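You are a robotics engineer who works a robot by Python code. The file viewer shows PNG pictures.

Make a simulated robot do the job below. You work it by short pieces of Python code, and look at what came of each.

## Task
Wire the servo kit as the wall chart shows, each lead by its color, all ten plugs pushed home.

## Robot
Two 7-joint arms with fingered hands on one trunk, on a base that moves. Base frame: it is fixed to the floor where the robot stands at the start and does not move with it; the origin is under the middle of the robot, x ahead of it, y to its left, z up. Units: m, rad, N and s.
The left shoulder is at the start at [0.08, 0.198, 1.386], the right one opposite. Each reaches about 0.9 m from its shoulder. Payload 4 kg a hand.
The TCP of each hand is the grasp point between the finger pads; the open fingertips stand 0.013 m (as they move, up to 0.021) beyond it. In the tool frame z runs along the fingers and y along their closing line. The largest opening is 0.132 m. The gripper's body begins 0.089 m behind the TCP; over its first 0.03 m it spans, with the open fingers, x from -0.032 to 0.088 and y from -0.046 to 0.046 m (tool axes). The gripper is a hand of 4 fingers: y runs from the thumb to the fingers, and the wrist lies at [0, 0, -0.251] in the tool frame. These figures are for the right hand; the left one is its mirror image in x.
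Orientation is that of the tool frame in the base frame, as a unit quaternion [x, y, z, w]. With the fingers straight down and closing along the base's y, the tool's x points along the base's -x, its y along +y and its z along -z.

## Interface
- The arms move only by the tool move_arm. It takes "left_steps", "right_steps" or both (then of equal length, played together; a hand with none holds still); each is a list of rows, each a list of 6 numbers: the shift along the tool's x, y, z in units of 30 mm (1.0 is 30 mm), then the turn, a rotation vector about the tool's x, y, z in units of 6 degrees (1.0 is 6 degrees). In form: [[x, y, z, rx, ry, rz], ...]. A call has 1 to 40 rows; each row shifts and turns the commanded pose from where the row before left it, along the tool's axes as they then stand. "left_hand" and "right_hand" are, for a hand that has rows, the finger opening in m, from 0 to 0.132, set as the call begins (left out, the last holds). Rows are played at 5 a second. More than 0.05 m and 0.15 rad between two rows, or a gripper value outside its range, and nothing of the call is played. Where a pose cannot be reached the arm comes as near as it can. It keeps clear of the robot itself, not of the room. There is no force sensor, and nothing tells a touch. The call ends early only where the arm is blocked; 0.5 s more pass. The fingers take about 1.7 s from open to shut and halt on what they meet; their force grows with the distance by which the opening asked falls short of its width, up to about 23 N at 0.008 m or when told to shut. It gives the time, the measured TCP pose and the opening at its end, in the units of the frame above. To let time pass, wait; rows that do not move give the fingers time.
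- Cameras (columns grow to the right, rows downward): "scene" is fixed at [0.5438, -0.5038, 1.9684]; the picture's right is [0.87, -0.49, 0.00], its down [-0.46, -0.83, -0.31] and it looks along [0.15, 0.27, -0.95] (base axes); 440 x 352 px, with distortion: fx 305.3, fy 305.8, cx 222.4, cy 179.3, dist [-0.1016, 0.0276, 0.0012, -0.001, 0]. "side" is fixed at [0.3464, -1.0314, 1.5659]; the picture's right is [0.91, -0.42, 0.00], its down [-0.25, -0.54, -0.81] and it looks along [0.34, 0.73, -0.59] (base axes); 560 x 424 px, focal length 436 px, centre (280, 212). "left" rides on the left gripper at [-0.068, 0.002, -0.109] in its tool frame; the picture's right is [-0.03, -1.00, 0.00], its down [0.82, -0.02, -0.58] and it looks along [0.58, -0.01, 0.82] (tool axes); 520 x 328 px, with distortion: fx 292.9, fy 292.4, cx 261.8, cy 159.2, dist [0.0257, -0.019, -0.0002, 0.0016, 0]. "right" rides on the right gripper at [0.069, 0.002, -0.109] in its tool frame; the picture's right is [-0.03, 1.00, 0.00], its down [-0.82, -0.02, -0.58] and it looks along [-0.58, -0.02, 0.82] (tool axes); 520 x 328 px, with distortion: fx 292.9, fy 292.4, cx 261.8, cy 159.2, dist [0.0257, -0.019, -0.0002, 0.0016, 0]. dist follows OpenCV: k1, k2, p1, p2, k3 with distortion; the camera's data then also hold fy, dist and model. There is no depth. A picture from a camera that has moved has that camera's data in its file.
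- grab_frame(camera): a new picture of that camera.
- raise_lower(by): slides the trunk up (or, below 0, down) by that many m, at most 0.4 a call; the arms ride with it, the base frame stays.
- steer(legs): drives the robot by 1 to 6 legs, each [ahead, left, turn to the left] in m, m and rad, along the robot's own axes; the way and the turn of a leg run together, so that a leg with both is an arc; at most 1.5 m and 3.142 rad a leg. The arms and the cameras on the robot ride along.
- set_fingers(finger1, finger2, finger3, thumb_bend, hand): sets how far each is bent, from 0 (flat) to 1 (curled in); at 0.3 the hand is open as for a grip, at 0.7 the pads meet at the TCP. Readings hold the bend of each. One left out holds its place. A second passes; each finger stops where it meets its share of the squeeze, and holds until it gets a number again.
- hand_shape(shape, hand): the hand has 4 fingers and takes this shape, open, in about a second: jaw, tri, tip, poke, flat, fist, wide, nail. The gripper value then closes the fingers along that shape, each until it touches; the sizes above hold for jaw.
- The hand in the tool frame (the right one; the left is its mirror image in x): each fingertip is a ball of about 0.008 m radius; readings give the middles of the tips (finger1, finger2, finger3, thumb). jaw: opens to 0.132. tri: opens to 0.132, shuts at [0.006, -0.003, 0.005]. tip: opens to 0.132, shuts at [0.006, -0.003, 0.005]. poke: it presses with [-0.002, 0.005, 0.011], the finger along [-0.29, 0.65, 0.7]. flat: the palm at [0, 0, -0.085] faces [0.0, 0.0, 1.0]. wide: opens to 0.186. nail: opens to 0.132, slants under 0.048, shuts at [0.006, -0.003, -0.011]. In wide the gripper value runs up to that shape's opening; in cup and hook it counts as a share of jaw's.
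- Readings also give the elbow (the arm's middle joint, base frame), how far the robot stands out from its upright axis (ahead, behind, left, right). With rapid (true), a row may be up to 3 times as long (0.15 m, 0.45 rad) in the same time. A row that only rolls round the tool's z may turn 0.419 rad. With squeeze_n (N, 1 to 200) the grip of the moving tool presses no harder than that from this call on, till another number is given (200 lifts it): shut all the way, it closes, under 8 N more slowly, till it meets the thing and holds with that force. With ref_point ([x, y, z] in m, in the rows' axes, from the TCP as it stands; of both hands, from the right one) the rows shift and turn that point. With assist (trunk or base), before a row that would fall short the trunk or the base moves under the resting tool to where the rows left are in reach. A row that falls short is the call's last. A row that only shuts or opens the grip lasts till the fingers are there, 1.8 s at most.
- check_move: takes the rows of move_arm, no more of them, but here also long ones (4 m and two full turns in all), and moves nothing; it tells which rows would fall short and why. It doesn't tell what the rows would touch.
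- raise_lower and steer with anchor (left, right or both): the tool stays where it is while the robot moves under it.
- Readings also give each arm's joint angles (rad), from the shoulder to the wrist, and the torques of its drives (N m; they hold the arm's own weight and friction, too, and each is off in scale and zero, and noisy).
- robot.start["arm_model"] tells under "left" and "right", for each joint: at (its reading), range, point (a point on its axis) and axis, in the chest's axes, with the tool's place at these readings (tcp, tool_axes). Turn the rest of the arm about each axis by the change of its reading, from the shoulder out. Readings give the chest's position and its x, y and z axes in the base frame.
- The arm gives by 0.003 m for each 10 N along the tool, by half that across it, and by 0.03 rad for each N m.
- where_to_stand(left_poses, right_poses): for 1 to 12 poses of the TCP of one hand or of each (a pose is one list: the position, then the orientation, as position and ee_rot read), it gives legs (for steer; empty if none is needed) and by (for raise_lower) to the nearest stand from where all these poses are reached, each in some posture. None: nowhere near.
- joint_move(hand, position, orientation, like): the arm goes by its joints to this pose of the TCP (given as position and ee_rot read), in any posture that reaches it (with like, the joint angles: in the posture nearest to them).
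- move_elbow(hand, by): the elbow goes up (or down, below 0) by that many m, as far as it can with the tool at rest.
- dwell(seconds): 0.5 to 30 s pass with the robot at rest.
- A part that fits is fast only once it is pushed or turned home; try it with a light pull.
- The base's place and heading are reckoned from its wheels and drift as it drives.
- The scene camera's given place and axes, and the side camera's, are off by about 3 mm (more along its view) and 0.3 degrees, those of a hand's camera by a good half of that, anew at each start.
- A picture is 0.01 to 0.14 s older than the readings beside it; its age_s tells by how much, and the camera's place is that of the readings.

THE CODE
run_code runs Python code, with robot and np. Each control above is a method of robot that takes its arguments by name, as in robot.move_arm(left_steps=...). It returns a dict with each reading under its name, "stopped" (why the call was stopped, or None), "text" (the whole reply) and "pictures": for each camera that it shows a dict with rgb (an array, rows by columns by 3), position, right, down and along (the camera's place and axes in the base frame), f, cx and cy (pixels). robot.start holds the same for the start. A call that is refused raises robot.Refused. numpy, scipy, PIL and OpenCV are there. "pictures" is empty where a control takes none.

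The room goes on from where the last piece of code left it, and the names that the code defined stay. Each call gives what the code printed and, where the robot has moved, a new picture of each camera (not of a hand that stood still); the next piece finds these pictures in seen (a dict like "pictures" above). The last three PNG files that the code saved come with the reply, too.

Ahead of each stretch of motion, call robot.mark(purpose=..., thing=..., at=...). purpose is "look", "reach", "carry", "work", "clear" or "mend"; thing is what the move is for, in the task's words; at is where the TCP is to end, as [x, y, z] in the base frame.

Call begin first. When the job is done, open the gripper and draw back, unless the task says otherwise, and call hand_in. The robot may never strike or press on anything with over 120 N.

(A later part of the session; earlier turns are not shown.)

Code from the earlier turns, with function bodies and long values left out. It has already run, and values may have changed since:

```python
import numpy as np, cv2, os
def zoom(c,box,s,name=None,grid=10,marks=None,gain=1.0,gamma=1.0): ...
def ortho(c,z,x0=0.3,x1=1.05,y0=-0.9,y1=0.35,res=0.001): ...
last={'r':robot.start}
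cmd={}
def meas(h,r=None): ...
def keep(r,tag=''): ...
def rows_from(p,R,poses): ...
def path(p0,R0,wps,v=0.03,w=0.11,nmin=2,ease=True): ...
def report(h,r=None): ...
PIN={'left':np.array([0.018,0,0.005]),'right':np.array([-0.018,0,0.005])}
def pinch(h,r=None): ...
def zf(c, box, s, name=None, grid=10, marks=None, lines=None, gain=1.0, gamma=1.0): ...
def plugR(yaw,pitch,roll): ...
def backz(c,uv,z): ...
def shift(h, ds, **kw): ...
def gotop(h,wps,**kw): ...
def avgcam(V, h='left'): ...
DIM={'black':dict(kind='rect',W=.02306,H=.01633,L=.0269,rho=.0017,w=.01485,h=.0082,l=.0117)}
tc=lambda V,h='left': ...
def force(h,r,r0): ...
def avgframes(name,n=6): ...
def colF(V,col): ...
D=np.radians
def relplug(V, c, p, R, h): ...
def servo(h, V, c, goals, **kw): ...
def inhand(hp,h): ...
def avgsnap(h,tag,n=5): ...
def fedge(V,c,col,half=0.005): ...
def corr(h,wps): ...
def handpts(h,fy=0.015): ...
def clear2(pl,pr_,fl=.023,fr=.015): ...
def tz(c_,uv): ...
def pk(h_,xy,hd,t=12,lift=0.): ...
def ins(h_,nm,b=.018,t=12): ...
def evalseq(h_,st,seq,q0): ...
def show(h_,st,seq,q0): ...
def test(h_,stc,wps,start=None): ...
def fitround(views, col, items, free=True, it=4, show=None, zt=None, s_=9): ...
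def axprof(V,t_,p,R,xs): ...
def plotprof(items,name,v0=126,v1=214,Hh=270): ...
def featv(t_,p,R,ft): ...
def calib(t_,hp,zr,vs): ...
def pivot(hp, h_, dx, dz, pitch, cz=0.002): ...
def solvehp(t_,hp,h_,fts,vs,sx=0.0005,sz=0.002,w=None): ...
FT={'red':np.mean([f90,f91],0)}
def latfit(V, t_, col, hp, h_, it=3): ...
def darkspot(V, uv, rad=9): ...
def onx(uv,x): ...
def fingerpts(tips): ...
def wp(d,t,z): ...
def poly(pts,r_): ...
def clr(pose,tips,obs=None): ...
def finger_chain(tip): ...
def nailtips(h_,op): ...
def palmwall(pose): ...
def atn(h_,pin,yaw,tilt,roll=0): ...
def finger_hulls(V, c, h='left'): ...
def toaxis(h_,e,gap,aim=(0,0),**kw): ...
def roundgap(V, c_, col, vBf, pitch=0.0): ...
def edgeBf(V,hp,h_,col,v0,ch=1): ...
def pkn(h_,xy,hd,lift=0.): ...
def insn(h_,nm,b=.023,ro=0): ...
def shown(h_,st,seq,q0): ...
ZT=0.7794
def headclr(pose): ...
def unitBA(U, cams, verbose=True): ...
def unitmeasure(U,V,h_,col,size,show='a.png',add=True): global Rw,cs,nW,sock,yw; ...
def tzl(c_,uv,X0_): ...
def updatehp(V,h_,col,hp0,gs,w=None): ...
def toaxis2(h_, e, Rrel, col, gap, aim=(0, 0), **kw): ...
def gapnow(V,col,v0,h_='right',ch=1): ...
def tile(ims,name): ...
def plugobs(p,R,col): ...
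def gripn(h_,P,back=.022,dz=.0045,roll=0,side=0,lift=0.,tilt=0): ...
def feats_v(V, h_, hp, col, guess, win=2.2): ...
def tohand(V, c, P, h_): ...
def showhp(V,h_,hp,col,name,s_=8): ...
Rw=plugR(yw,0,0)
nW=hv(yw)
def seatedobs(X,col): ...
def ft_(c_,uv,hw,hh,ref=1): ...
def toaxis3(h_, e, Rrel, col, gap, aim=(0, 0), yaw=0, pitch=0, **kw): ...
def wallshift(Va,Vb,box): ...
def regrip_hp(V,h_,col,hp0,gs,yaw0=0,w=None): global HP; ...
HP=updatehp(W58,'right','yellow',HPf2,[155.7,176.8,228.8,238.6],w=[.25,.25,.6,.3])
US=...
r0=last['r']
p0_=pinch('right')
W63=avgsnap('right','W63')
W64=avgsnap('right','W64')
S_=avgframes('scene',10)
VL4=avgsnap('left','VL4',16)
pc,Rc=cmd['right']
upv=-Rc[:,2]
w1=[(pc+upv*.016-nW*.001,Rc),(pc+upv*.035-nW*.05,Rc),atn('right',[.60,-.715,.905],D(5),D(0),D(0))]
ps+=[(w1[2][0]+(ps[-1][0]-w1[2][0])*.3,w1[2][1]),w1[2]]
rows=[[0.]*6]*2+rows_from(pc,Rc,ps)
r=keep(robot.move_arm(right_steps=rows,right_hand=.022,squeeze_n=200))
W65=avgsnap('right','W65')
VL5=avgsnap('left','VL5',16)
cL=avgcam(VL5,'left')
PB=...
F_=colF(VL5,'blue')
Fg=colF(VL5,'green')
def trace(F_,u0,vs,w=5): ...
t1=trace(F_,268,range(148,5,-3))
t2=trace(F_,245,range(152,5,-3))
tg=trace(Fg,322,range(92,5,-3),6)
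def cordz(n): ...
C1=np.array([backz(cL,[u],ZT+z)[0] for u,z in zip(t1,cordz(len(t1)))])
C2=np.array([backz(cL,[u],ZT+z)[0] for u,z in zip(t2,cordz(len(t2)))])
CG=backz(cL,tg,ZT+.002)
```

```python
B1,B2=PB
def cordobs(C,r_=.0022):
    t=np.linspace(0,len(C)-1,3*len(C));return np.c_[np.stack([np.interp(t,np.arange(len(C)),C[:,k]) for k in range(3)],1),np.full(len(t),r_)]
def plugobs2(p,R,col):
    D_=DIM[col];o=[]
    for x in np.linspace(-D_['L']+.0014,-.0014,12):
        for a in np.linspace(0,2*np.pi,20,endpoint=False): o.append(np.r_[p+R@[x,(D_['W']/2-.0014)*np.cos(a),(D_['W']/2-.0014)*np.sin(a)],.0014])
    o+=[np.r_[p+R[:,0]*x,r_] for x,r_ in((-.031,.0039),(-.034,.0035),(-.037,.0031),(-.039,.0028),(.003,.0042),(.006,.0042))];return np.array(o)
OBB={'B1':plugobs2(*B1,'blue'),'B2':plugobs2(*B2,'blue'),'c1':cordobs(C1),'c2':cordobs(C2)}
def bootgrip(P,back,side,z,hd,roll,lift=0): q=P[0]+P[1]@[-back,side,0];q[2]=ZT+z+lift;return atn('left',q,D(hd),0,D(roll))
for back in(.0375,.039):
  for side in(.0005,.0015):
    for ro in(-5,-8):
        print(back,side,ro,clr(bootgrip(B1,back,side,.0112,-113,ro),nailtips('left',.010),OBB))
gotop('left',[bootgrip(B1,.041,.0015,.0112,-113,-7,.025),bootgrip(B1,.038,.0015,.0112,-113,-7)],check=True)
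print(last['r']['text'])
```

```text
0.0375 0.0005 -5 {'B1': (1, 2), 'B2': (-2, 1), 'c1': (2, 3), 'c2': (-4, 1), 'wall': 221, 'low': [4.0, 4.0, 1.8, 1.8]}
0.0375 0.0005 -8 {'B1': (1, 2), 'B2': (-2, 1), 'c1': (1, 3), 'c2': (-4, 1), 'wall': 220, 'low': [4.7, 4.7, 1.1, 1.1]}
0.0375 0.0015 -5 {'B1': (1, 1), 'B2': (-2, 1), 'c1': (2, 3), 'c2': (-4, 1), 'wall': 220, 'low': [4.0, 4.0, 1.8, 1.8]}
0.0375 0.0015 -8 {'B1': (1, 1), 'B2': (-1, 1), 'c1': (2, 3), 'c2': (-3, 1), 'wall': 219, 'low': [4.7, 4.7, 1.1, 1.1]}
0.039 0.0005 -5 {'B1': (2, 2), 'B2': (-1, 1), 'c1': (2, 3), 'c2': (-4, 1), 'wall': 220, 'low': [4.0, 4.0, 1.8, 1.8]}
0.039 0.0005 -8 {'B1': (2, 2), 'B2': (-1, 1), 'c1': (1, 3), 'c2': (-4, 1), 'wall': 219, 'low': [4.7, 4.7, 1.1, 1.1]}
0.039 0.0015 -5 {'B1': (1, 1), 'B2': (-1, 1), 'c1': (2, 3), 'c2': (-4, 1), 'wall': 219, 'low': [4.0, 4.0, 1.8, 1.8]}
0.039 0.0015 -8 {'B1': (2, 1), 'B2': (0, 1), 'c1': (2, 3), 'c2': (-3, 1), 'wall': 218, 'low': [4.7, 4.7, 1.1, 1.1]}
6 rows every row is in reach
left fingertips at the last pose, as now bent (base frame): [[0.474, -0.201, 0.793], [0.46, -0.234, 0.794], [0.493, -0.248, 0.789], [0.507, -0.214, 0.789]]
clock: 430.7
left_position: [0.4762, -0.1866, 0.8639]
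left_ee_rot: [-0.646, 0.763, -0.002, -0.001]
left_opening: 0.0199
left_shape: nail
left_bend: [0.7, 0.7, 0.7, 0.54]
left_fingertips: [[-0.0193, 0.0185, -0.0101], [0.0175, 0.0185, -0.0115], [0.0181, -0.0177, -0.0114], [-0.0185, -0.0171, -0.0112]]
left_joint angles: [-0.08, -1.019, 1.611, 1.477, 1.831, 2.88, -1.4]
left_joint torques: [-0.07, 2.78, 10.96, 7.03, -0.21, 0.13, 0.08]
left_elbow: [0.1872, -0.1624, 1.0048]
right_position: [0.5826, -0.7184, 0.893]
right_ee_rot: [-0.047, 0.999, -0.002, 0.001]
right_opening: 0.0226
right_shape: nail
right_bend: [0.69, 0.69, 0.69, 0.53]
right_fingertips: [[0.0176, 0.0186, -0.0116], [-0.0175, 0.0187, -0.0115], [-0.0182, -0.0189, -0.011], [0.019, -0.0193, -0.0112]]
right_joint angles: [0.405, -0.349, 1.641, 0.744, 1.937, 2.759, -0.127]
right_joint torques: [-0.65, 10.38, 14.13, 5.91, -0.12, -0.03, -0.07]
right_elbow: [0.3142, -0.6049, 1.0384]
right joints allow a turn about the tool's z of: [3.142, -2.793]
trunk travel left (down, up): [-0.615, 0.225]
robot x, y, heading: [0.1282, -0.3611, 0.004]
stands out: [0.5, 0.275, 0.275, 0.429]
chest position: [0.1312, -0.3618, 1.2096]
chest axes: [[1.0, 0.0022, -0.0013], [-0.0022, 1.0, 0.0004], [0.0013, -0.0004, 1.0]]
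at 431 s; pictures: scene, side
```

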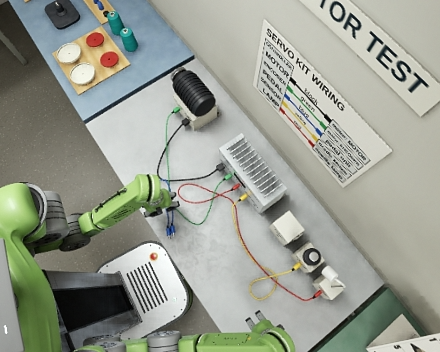

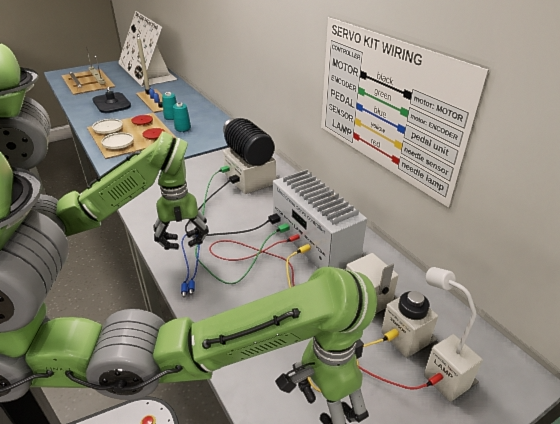

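```python
robot.mark(purpose='reach',thing='blue plug, by its boot',at=bootgrip(B1,.038,.0015,.0112,-113,-8)[0].tolist())
r=gotop('left',[bootgrip(B1,.038,.002,.0112,-113,-8,.022)],v=.018,hand=.012,squeeze_n=200)
V119=avgsnap('left','V119',10);c119=avgcam(V119,'left');print(r['left_fingertips'])
PB=fitround([(V119,c119,'left',[0,1])],'blue',[(B1[0][:2],D(-106.7)),(B2[0][:2],D(-107))],show='a.png',it=6,free=False);relplug(V119,c119,*PB[0],'left')
zf(V119,(180,60,340,250),5,'b.png',gamma=.7,grid=20)
```

```text
left t 432.5 stop None p [ 0.4806 -0.2255  0.8019] err mm [-1.7 -1.4 -2.1] rot err [0.0012 0.0041 0.0031] open 0.0111 q [-0.239, -0.801, 1.475, 1.236, 1.862, 2.813, -1.421] chest z 1.2097
[[-0.0176, 0.013, -0.0112], [0.0176, 0.014, -0.0113], [0.0189, -0.0146, -0.0109], [-0.0196, -0.0143, -0.0111]]
blue W,L,rho [15.   30.1   1.41] pts [76, 36] rms 0.38 [([0.463, -0.2757, 0.7869], -107.1), ([0.4454, -0.2766, 0.7869], -106.4)]
zf a.png u=289.5-X/9 v=245.5-Y/9
pinch in plug axes (fwd,left,up) mm [-37.    2.7  25.8]
zf b.png u=339.5-X/5 v=249.5-Y/5
at 432 s; pictures: scene, left, side, a.png, b.png
```

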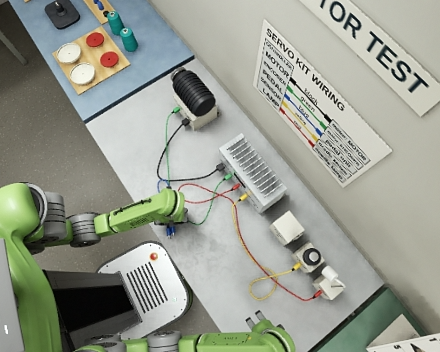

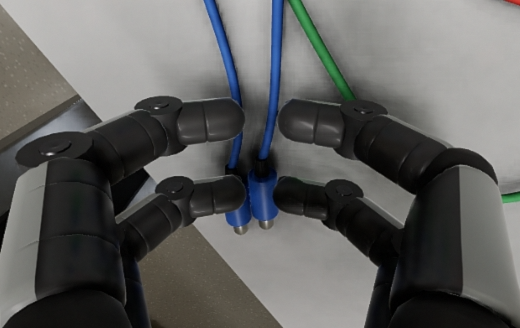

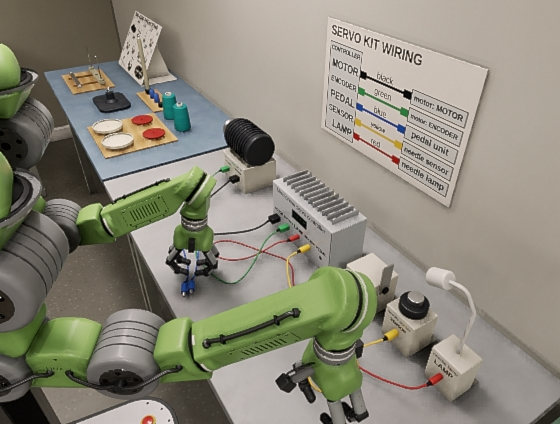

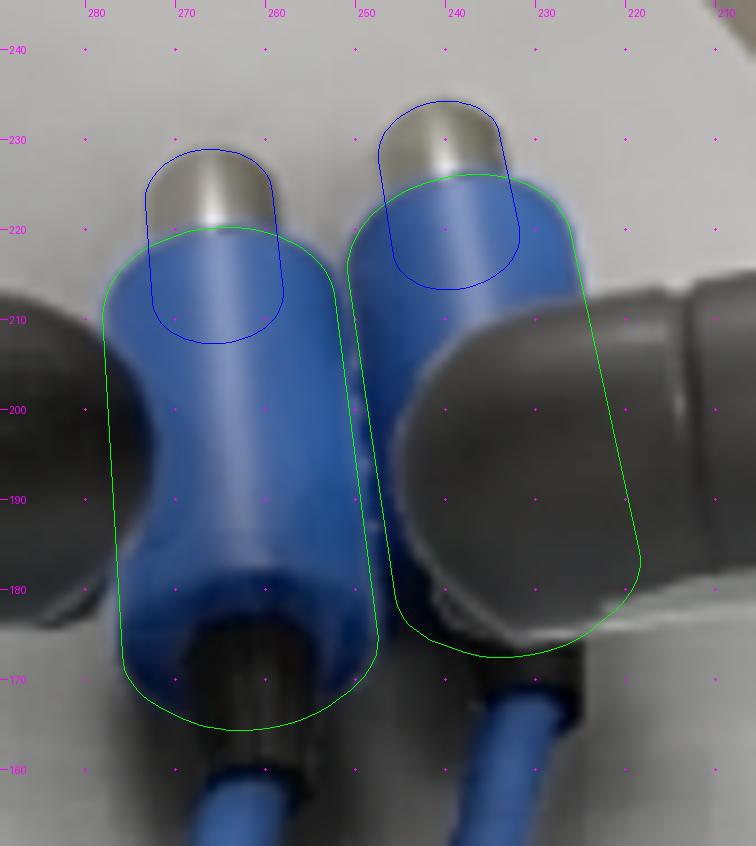

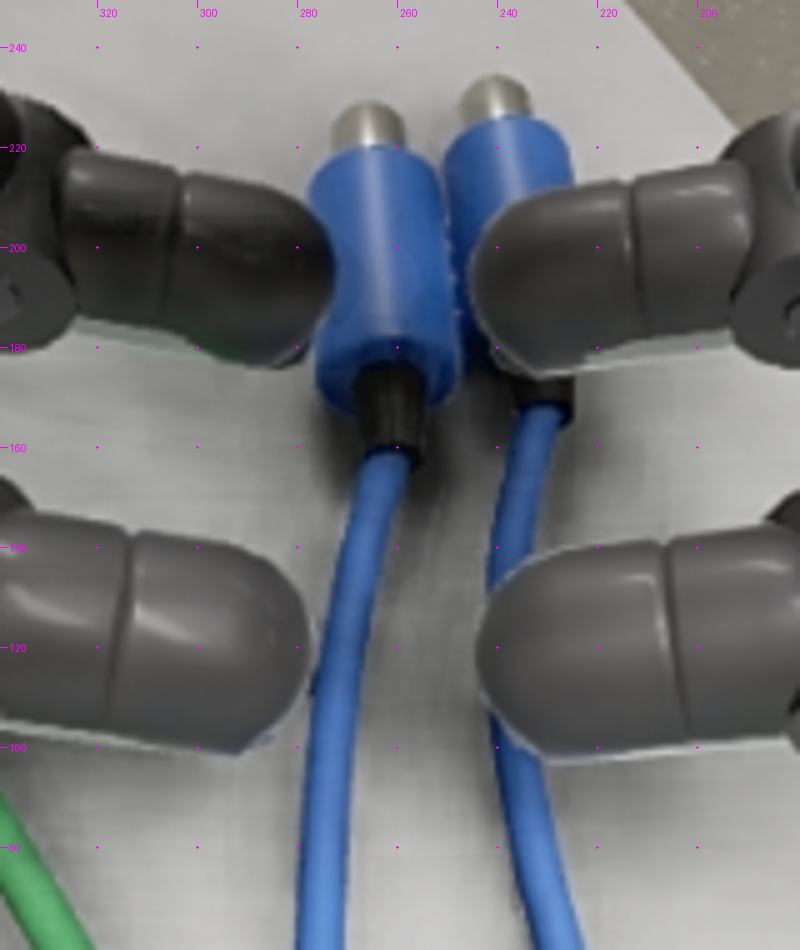

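```python
B1,B2=PB
OBB.update(B1=plugobs2(*B1,'blue'),B2=plugobs2(*B2,'blue'))
gb=bootgrip(B1,.0372,.0027,.0114,-111,-8);print(clr(gb,np.array(r['left_fingertips']),OBB))
r=servo('left',V119,c119,[bootgrip(B1,.0376,.0027,.0114,-111,-8,.010),gb],v=.007)
V120=avgsnap('left','V120',10);c120=avgcam(V120,'left');print(r['left_fingertips'],pinch('left'))
PB=fitround([(V120,c120,'left',[0,1])],'blue',[(B1[0][:2],D(-107.1)),(B2[0][:2],D(-106.4))],show='a.png',it=6,free=False);relplug(V120,c120,*PB[0],'left')
zf(V120,(180,80,340,270),5,'b.png',gamma=.7,grid=20)
```

```text
{'B1': (1, 1), 'B2': (-1, 1), 'c1': (2, 3), 'c2': (-3, 1), 'wall': 216, 'low': [5.1, 5.3, 1.0, 1.2]}
left t 434.2 stop None p [ 0.4822 -0.2216  0.7807] err mm [ 0.4  2.2 -1.4] rot err [-0.0031 -0.0048 -0.0011] open 0.0112 q [-0.232, -0.738, 1.326, 1.312, 1.922, 2.756, -1.349] chest z 1.2097
[[-0.0176, 0.013, -0.0112], [0.0176, 0.014, -0.0113], [0.0189, -0.0146, -0.0109], [-0.0196, -0.0143, -0.0111]] [ 0.477  -0.2389  0.7916]
blue W,L,rho [15.   30.1   1.41] pts [106, 79] rms 0.51 [([0.4629, -0.2742, 0.7869], -107.0), ([0.4422, -0.2801, 0.7869], -110.2)]
zf a.png u=282.5-X/9 v=281.5-Y/9
pinch in plug axes (fwd,left,up) mm [-37.9   3.3   4.3]
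zf b.png u=339.5-X/5 v=269.5-Y/5
at 434 s; pictures: scene, left, side, a.png, b.png
```

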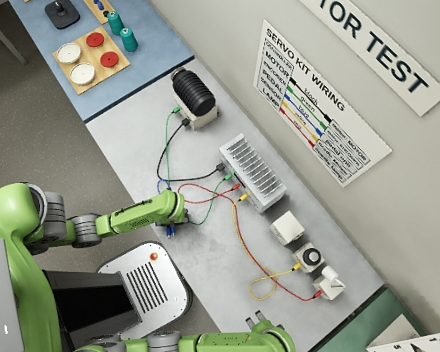

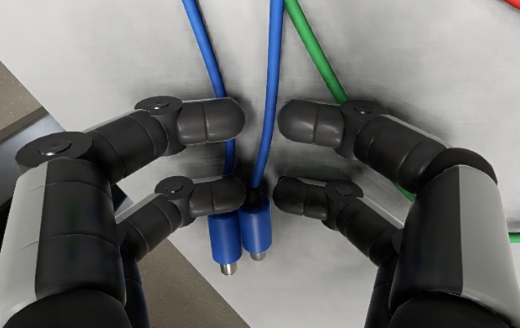

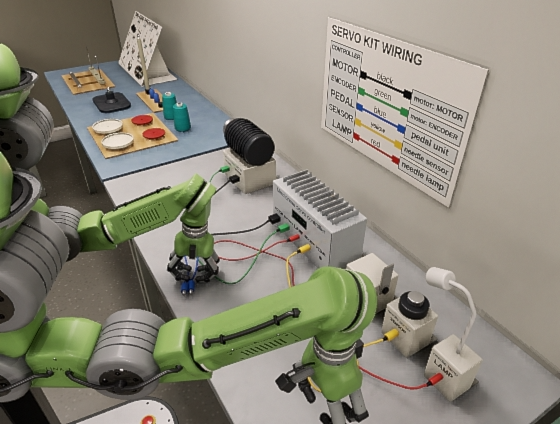

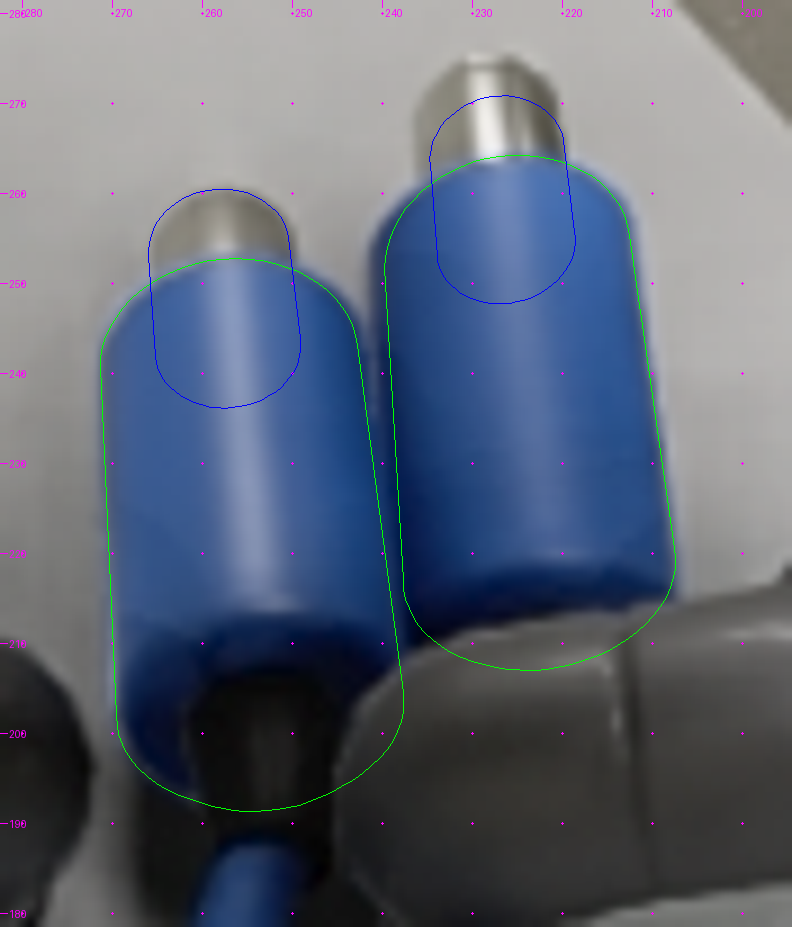

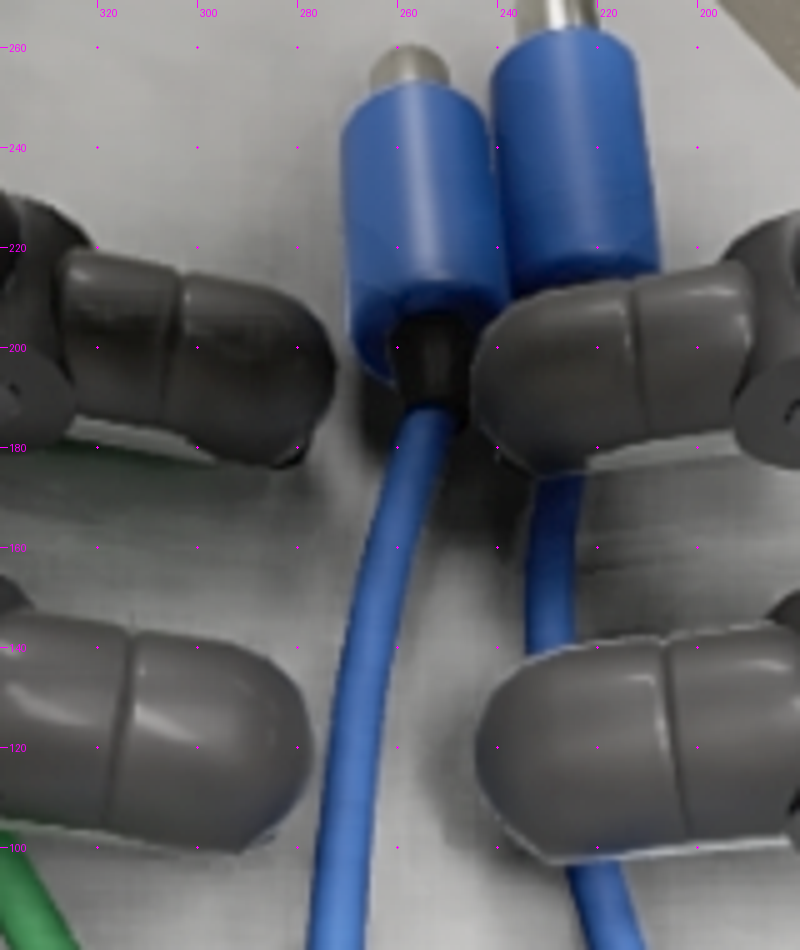

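```python
B1=PB[0];HPf=tohand(V120,c120,B1,'left');inhand(HPf,'left')
pv=[featv(tc(V120,'left'),*HPf,ft) for ft in FT['yellow']];vs=feats_v(V120,'left',HPf,'blue',pv);print(np.round(pv,2),vs)
FT['blue']=np.array(calib(tc(V120,'left'),HPf,[(.0022,0),(.00395,0),(.0061,.0014),(.00325,.001)],vs));print(FT['blue'])
pc,Rc=cmd['left'];g1=(pc+B1[1]@[.001,-.0005,-.0006],Rc)
r=keep(robot.move_arm(left_steps=rows_from(pc,Rc,[g1])+[[0.]*6]*2,left_hand=0,squeeze_n=6));cmd['left']=g1;report('left');print(r['left_fingertips'])
V121=avgsnap('left','V121',8)
zf(V121,(180,80,340,290),5,'b.png',gamma=.6,grid=20)
```

```text
pinch in plug [-37.9   2.7   4.7] plug ypr in hand [ 4.2 -0.6 -0. ]
[187.99 207.12 252.9  260.29] [187.5  207.96 253.24 260.49]
[[-0.0396  0.0022  0.    ]
 [-0.0288  0.004   0.    ]
 [-0.0015  0.0061  0.0014]
 [ 0.0089  0.0032  0.001 ]]
left t 435.4 stop None p [ 0.4831 -0.2249  0.7823] err mm [ 2.1 -0.3  0.8] rot err [-0.002  -0.0064 -0.0012] open 0.0 q [-0.237, -0.738, 1.326, 1.314, 1.922, 2.756, -1.344] chest z 1.2097
[[-0.0176, 0.0062, -0.009], [0.0181, 0.0098, -0.0117], [0.0179, -0.0105, -0.0102], [-0.0184, -0.006, -0.0085]]
zf b.png u=339.5-X/5 v=289.5-Y/5
at 436 s; pictures: scene, left, side, b.png
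```

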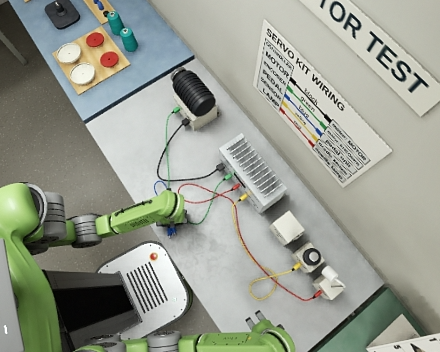

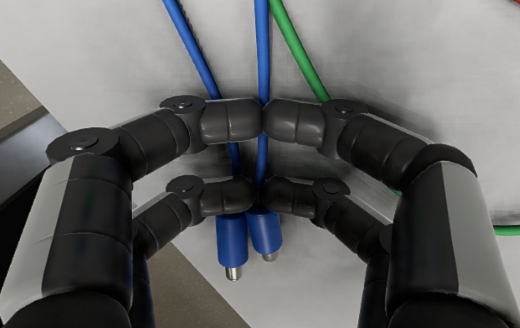

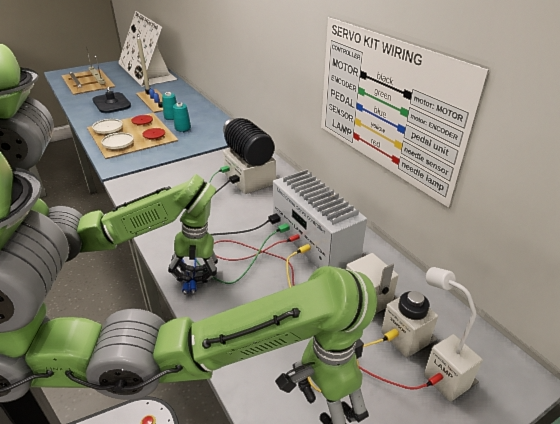

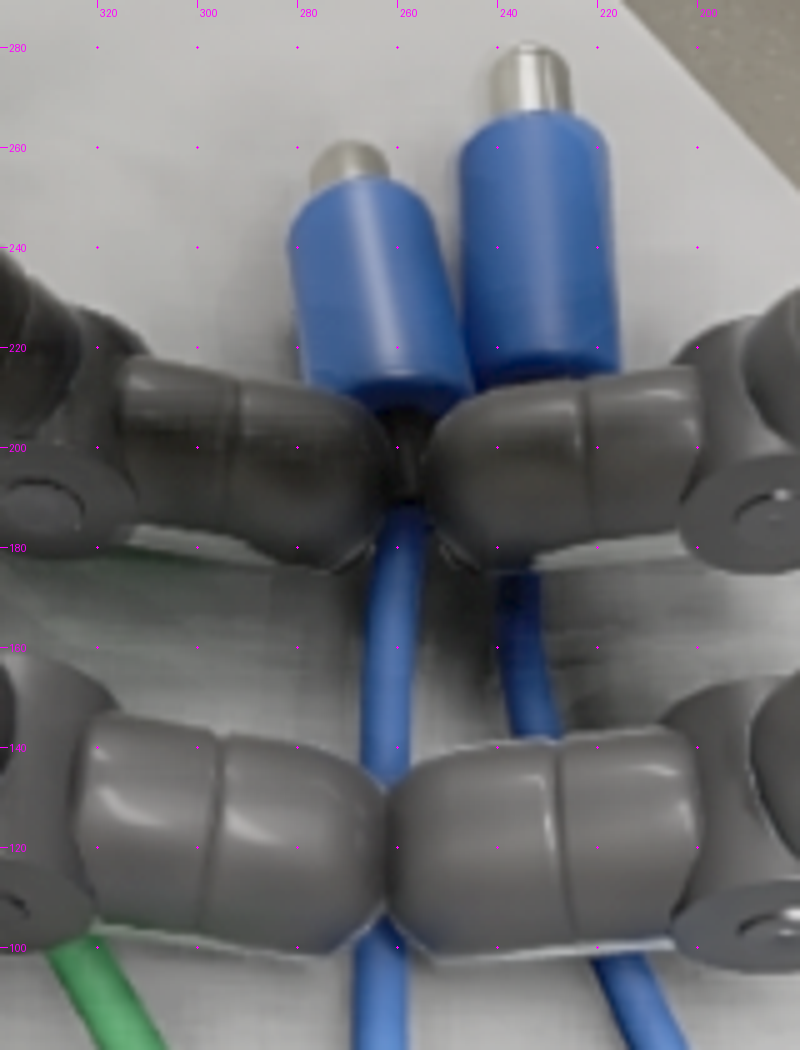

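```python
robot.mark(purpose='carry',thing='blue plug, away from the other blue plug',at=(meas('left')[0]+[.01,-.005,.02]).tolist())
pc,Rc=cmd['left'];ps=path(pc,Rc,[(pc+np.array([.001,0,.008]),Rc),(pc+np.array([.008,-.004,.02]),Rc)],v=.007)
r=keep(robot.move_arm(left_steps=[[0.]*6]*3+rows_from(pc,Rc,ps),left_hand=0,squeeze_n=20));cmd['left']=ps[-1];report('left');print(r['left_fingertips'])
V122=avgsnap('left','V122',10);c122=avgcam(V122,'left')
zf(V122,(180,80,340,290),5,'b.png',gamma=.6,grid=20)
S2_=avgframes('side',8);zoom(S2_,(160,250,230,310),12,'a.png')
```

```text
left t 437.9 stop None p [ 0.4893 -0.2275  0.7997] err mm [ 0.3  1.1 -1.8] rot err [-0.0005  0.0019 -0.0011] open 0.0 q [-0.241, -0.77, 1.464, 1.199, 1.93, 2.747, -1.332] chest z 1.2125
[[-0.0178, 0.0027, -0.0115], [0.0176, 0.009, -0.0111], [0.0183, -0.0087, -0.0106], [-0.0186, -0.006, -0.0108]]
zf b.png u=339.5-X/5 v=289.5-Y/5
at 438 s; pictures: scene, left, side, b.png, a.png
```

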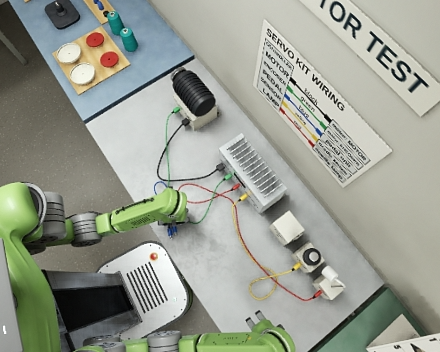

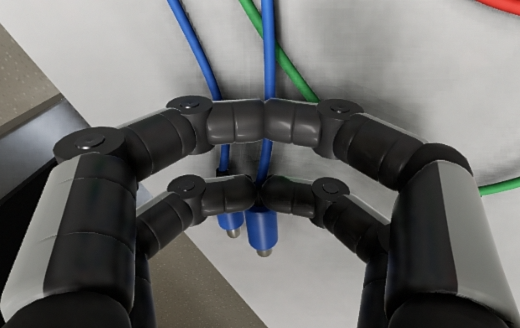

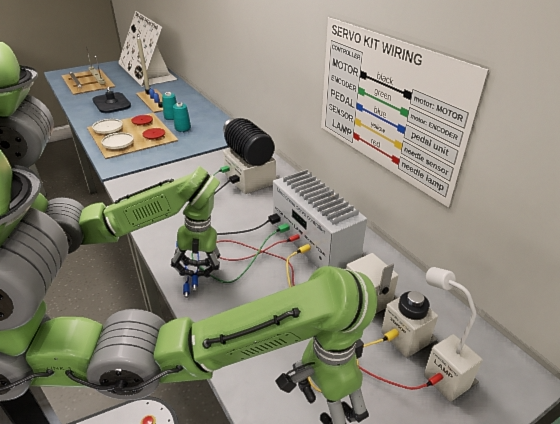

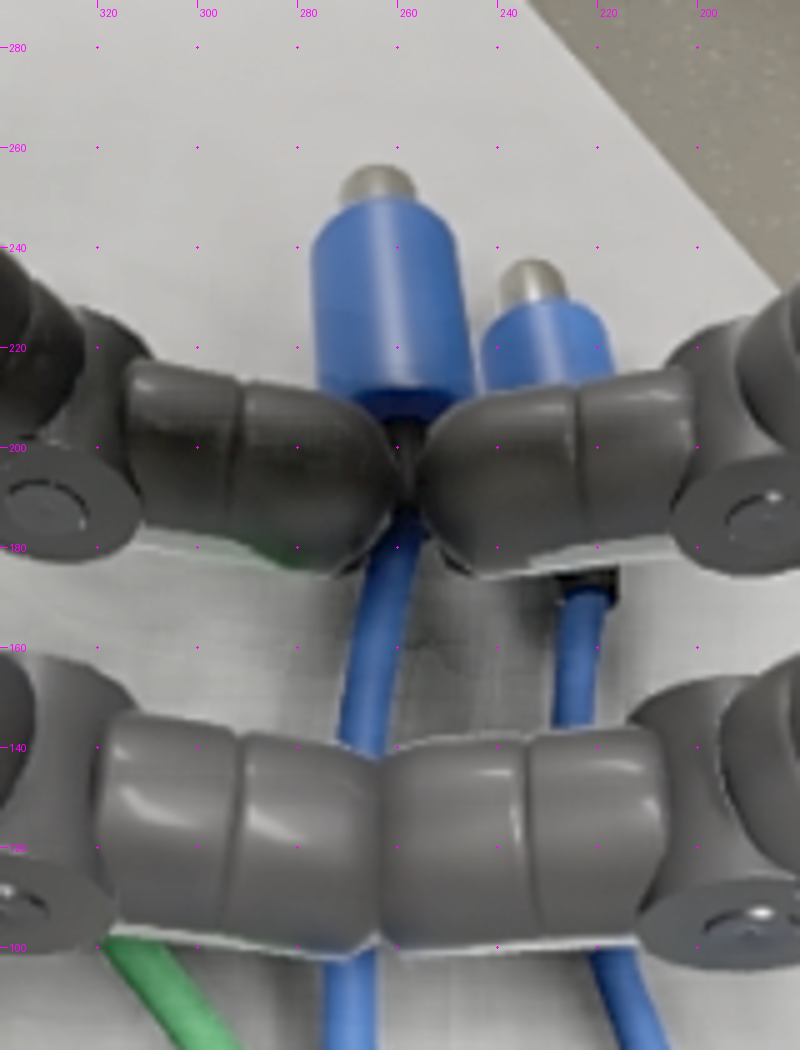

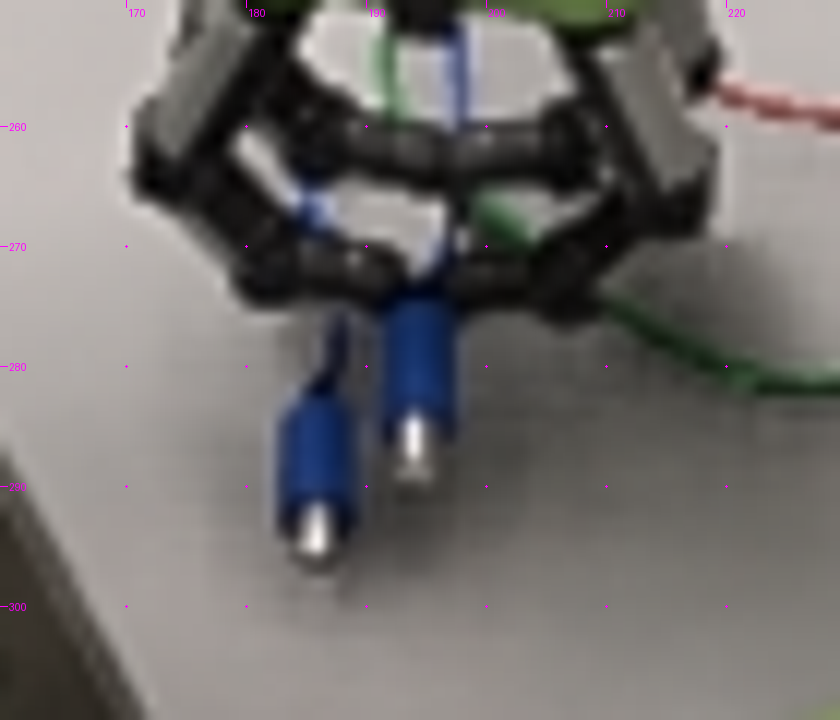

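```python
t_=tc(V122,'left');a_=np.array([-.0375,0,0]);R=HPf[1]@plugR(D(-1),D(4),0);hp=(PIN['left']+np.array([0,0,.0045])-R@a_,R)
HP=latfit(V122,t_,'blue',hp,'left',it=5)
vs=feats_v(V122,'left',HP,'blue',[185.5,206,250,256.5]);print(vs)
hp=solvehp(t_,HP,'left',FT['blue'][1:],vs[1:],sx=.001,sz=.001);HP=latfit(V122,t_,'blue',hp,'left');inhand(HP,'left')
Pn=(np.array([.525,-.37,ZT+.0075]),plugR(D(-72),0,0))
def bg(P,back,z,lift=0,dyaw=0): hd=np.arctan2(P[1][1,0],P[1][0,0]);q=P[0]+P[1]@[-back,0,0];q[2]=ZT+z+lift;return atn('left',q,hd+D(dyaw),0,0)
wps=[atn('left',[.497,-.29,.808],D(-92),0,D(-3)),bg(Pn,.0375,.012,.008,-2),bg(Pn,.0375,.0118,0,-2)]
robot.mark(purpose='carry',thing='blue plug, to a clear spot for a grip on its body',at=wps[-1][0].tolist())
r=gotop('left',wps,v=.016,w=.10)
V123=avgsnap('left','V123',8);c123=avgcam(V123,'left');print(pinch('left'))
zf(V123,(180,80,340,290),5,'b.png',gamma=.6,grid=20)
```

```text
side mm 0.50 yaw 1.3 bias 0.71 pts 84 rms 0.42
[183.77 206.43 250.36 256.56]
slip fwd,up mm [-0.35 -0.06] nose-up deg 1.6 res px [ 0.07 -0.2   0.14]
side mm -0.01 yaw 0.3 bias 0.34 pts 84 rms 0.14
pinch in plug [-37.4   0.1   4.5] plug ypr in hand [4.8 1.8 0.1]
left t 440.2 stop None p [ 0.5076 -0.3194  0.781 ] err mm [-0.6 -1.3 -1. ] rot err [-0.0061  0.0011  0.0007] open 0.0 q [-0.475, -0.417, 0.918, 1.532, 1.962, 2.74, -0.429] chest z 1.2126
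[ 0.5126 -0.3366  0.7921]
zf b.png u=339.5-X/5 v=289.5-Y/5
at 440 s; pictures: scene, left, side, b.png
```

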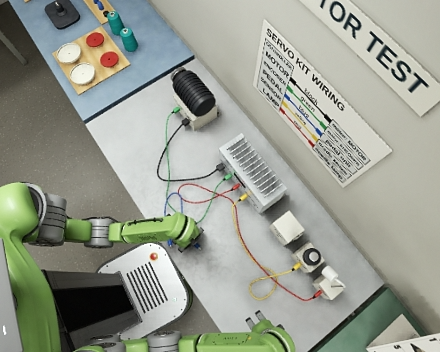

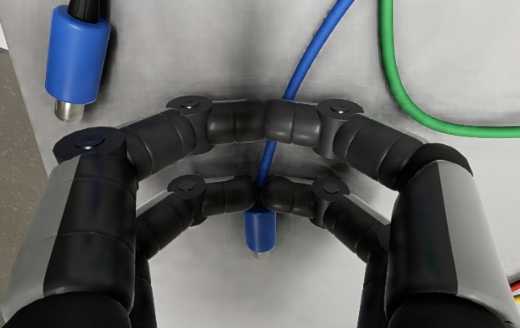

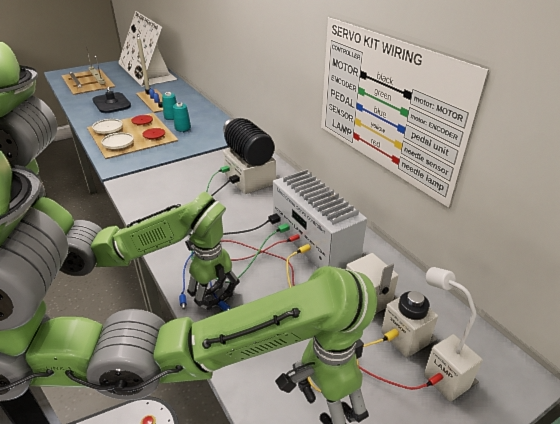

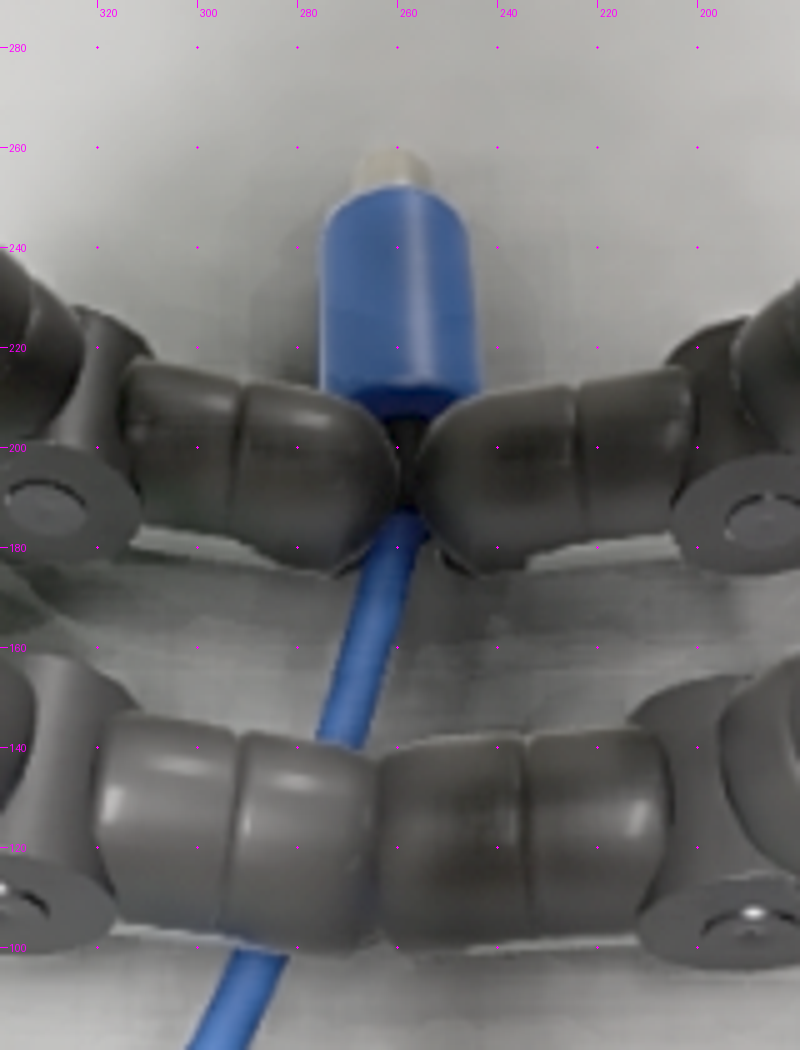

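```python
robot.mark(purpose='reach',thing='blue plug, by its body',at=(meas('left')[0]+Pn[1]@[.015,0,-.001]).tolist())
r=keep(robot.move_arm(left_steps=[[0.]*6]*2,left_hand=.023,squeeze_n=200));report('left');print(r['left_fingertips'])
V124=avgsnap('left','V124',8);c124=avgcam(V124,'left')
P2=fitround([(V124,c124,'left',[0])],'blue',[(Pn[0][:2]+[-.001,-.002],D(-72))],show='a.png',it=8,free=False);relplug(V124,c124,*P2[0],'left')
zf(V124,(180,80,340,290),5,'b.png',gamma=.6,grid=20)
```

```text
left t 441.8 stop None p [ 0.5078 -0.3191  0.7806] err mm [-0.4 -1.  -1.4] rot err [-0.0073 -0.0005 -0.0021] open 0.0239 q [-0.475, -0.417, 0.916, 1.532, 1.962, 2.738, -0.429] chest z 1.2125
[[-0.0186, 0.0199, -0.011], [0.0175, 0.0195, -0.0112], [0.0178, -0.0192, -0.0102], [-0.0182, -0.0203, -0.0113]]
blue W,L,rho [15.   30.1   1.41] pts [131] rms 0.30 [([0.5219, -0.3706, 0.7869], -87.2)]
zf a.png u=295.5-X/9 v=268.5-Y/9
pinch in plug axes (fwd,left,up) mm [-35.7  -6.8   4.6]
zf b.png u=339.5-X/5 v=289.5-Y/5
at 442 s; pictures: scene, left, side, a.png, b.png
```

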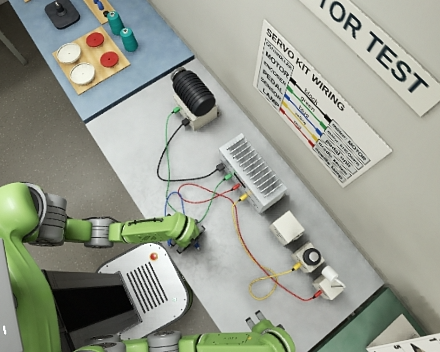

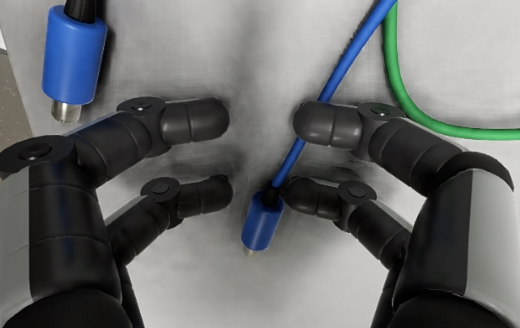

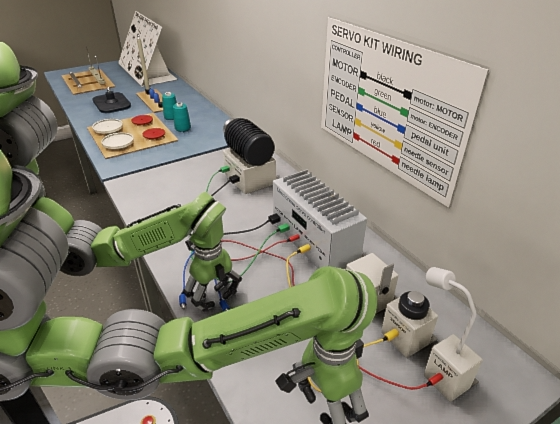

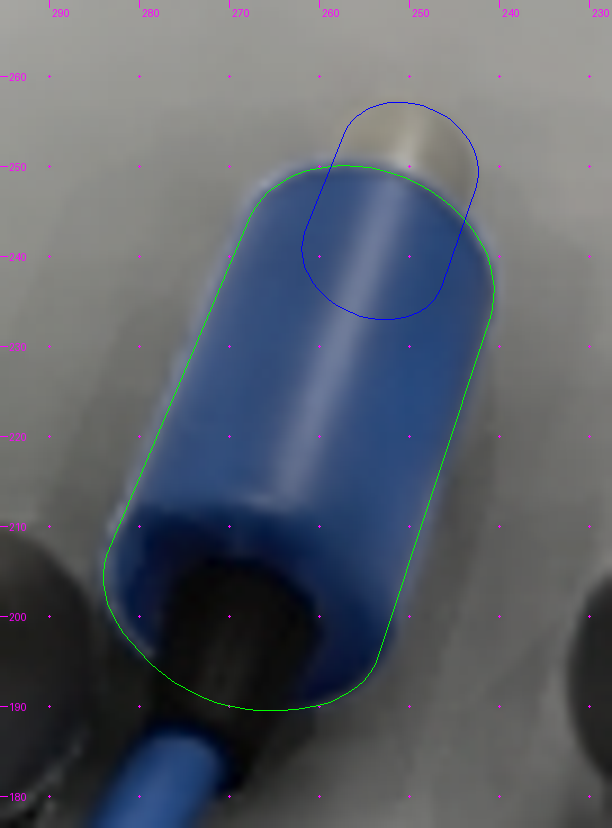

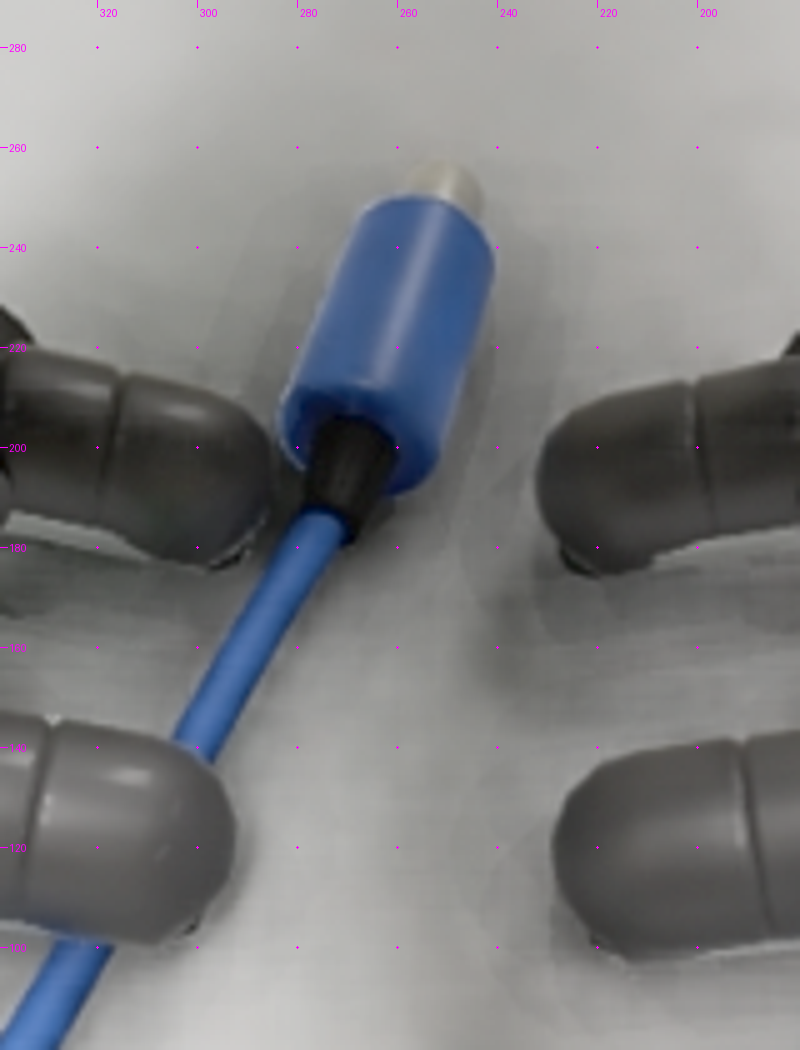

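```python
B1=P2[0];print(backz(c124,[[388,60],[400,100],[425,128],[470,134]],ZT+.002))
Bg=(B1[0],plugR(D(-89),0,0));pt,Rt=relplug(V124,c124,*B1,'left')
wps=[(pt+np.array([.001,0,.006]),Rt),gripn('left',Bg,back=.027,dz=.0035,side=.0002,lift=.008),gripn('left',Bg,back=.023,dz=.0035,side=-.0005,lift=.005),gripn('left',Bg,back=.0228,dz=.0033,side=-.0006)]
r=servo('left',V124,c124,wps,v=.006,w=.08)
V125=avgsnap('left','V125',8);c125=avgcam(V125,'left')
P2=fitround([(V125,c125,'left',[0])],'blue',[(B1[0][:2],D(-87))],show='a.png',it=8,free=False);relplug(V125,c125,*P2[0],'left');print(pinch('left'))
HPf=tohand(V125,c125,P2[0],'left');inhand(HPf,'left')
pv=[featv(tc(V125,'left'),*HPf,ft) for ft in FT['blue']];print(np.round(pv,2),feats_v(V125,'left',HPf,'blue',pv))
```

```text
[[ 0.5412 -0.2691  0.7814]
 [ 0.5538 -0.2811  0.7814]
 [ 0.5704 -0.2889  0.7814]
 [ 0.5897 -0.2858  0.7814]]
pinch in plug axes (fwd,left,up) mm [-35.7  -6.8   4.6]
left t 443.9 stop None p [ 0.5208 -0.3298  0.7785] err mm [ 0.4  0.1 -2.3] rot err [-0.0003  0.0057  0.0041] open 0.0236 q [-0.494, -0.375, 0.951, 1.428, 2.0, 2.688, -0.625] chest z 1.2125
blue W,L,rho [15.   30.1   1.41] pts [153] rms 0.25 [([0.5222, -0.3698, 0.7869], -86.2)]
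zf a.png u=284.5-X/9 v=255.5-Y/9
pinch in plug axes (fwd,left,up) mm [-22.8   0.6   2.5]
[ 0.5213 -0.3479  0.7894]
pinch in plug [-22.8   0.6   2.5] plug ypr in hand [ 2.5 -0.3  0. ]
[162.42 185.51 236.2  244.85] [162.33 185.15 235.66 244.88]
at 444 s; pictures: scene, left, side, a.png
```

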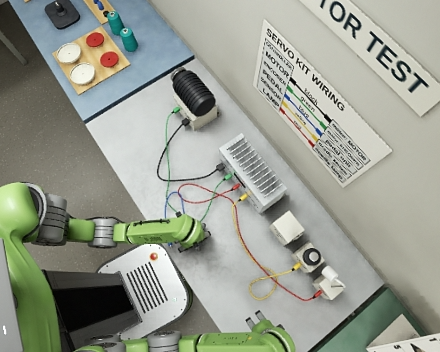

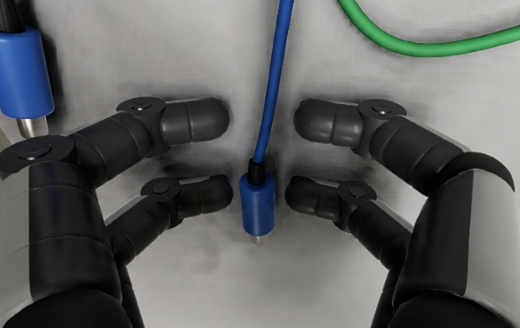

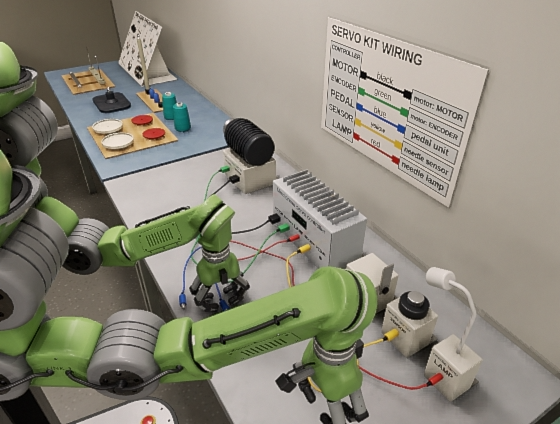

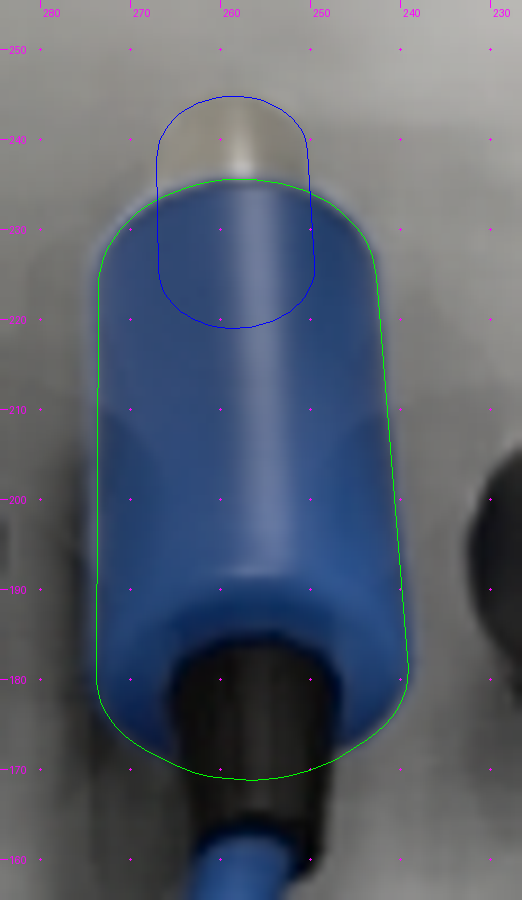

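```python
FT['blue']=np.array(calib(tc(V125,'left'),HPf,[(.0022,0),(.00395,0),(.0061,.0014),(.00325,.001)],feats_v(V125,'left',HPf,'blue',pv)))
r=keep(robot.move_arm(left_steps=[[0.]*6],left_hand=0,squeeze_n=5));report('left');print(r['left_fingertips'])
r=keep(robot.move_arm(left_steps=[[0.]*6]*3,left_hand=0,squeeze_n=20));report('left');print(r['left_fingertips'])
V126=avgsnap('left','V126',10);c126=avgcam(V126,'left')
zf(V126,(195,90,325,260),6,'b.png',gamma=.6)
```

```text
left t 445.6 stop None p [ 0.5205 -0.3297  0.7787] err mm [ 0.1  0.2 -2.1] rot err [0.0025 0.0058 0.0041] open 0.0033 q [-0.494, -0.377, 0.953, 1.426, 1.998, 2.688, -0.625] chest z 1.2125
[[-0.0178, 0.0051, -0.0104], [0.0179, 0.0147, -0.0104], [0.0181, -0.0143, -0.0107], [-0.0178, -0.0093, -0.0097]]
left t 446.3 stop None p [ 0.5208 -0.3297  0.7787] err mm [ 0.4  0.2 -2.1] rot err [-0.0003  0.0029  0.0041] open 0.0026 q [-0.494, -0.377, 0.951, 1.428, 2.0, 2.688, -0.625] chest z 1.2125
[[-0.0178, 0.0051, -0.0104], [0.0174, 0.013, -0.0122], [0.0179, -0.0119, -0.0124], [-0.0181, -0.0071, -0.0103]]
zf b.png u=324.5-X/6 v=259.5-Y/6
at 446 s; pictures: scene, left, side, b.png
```

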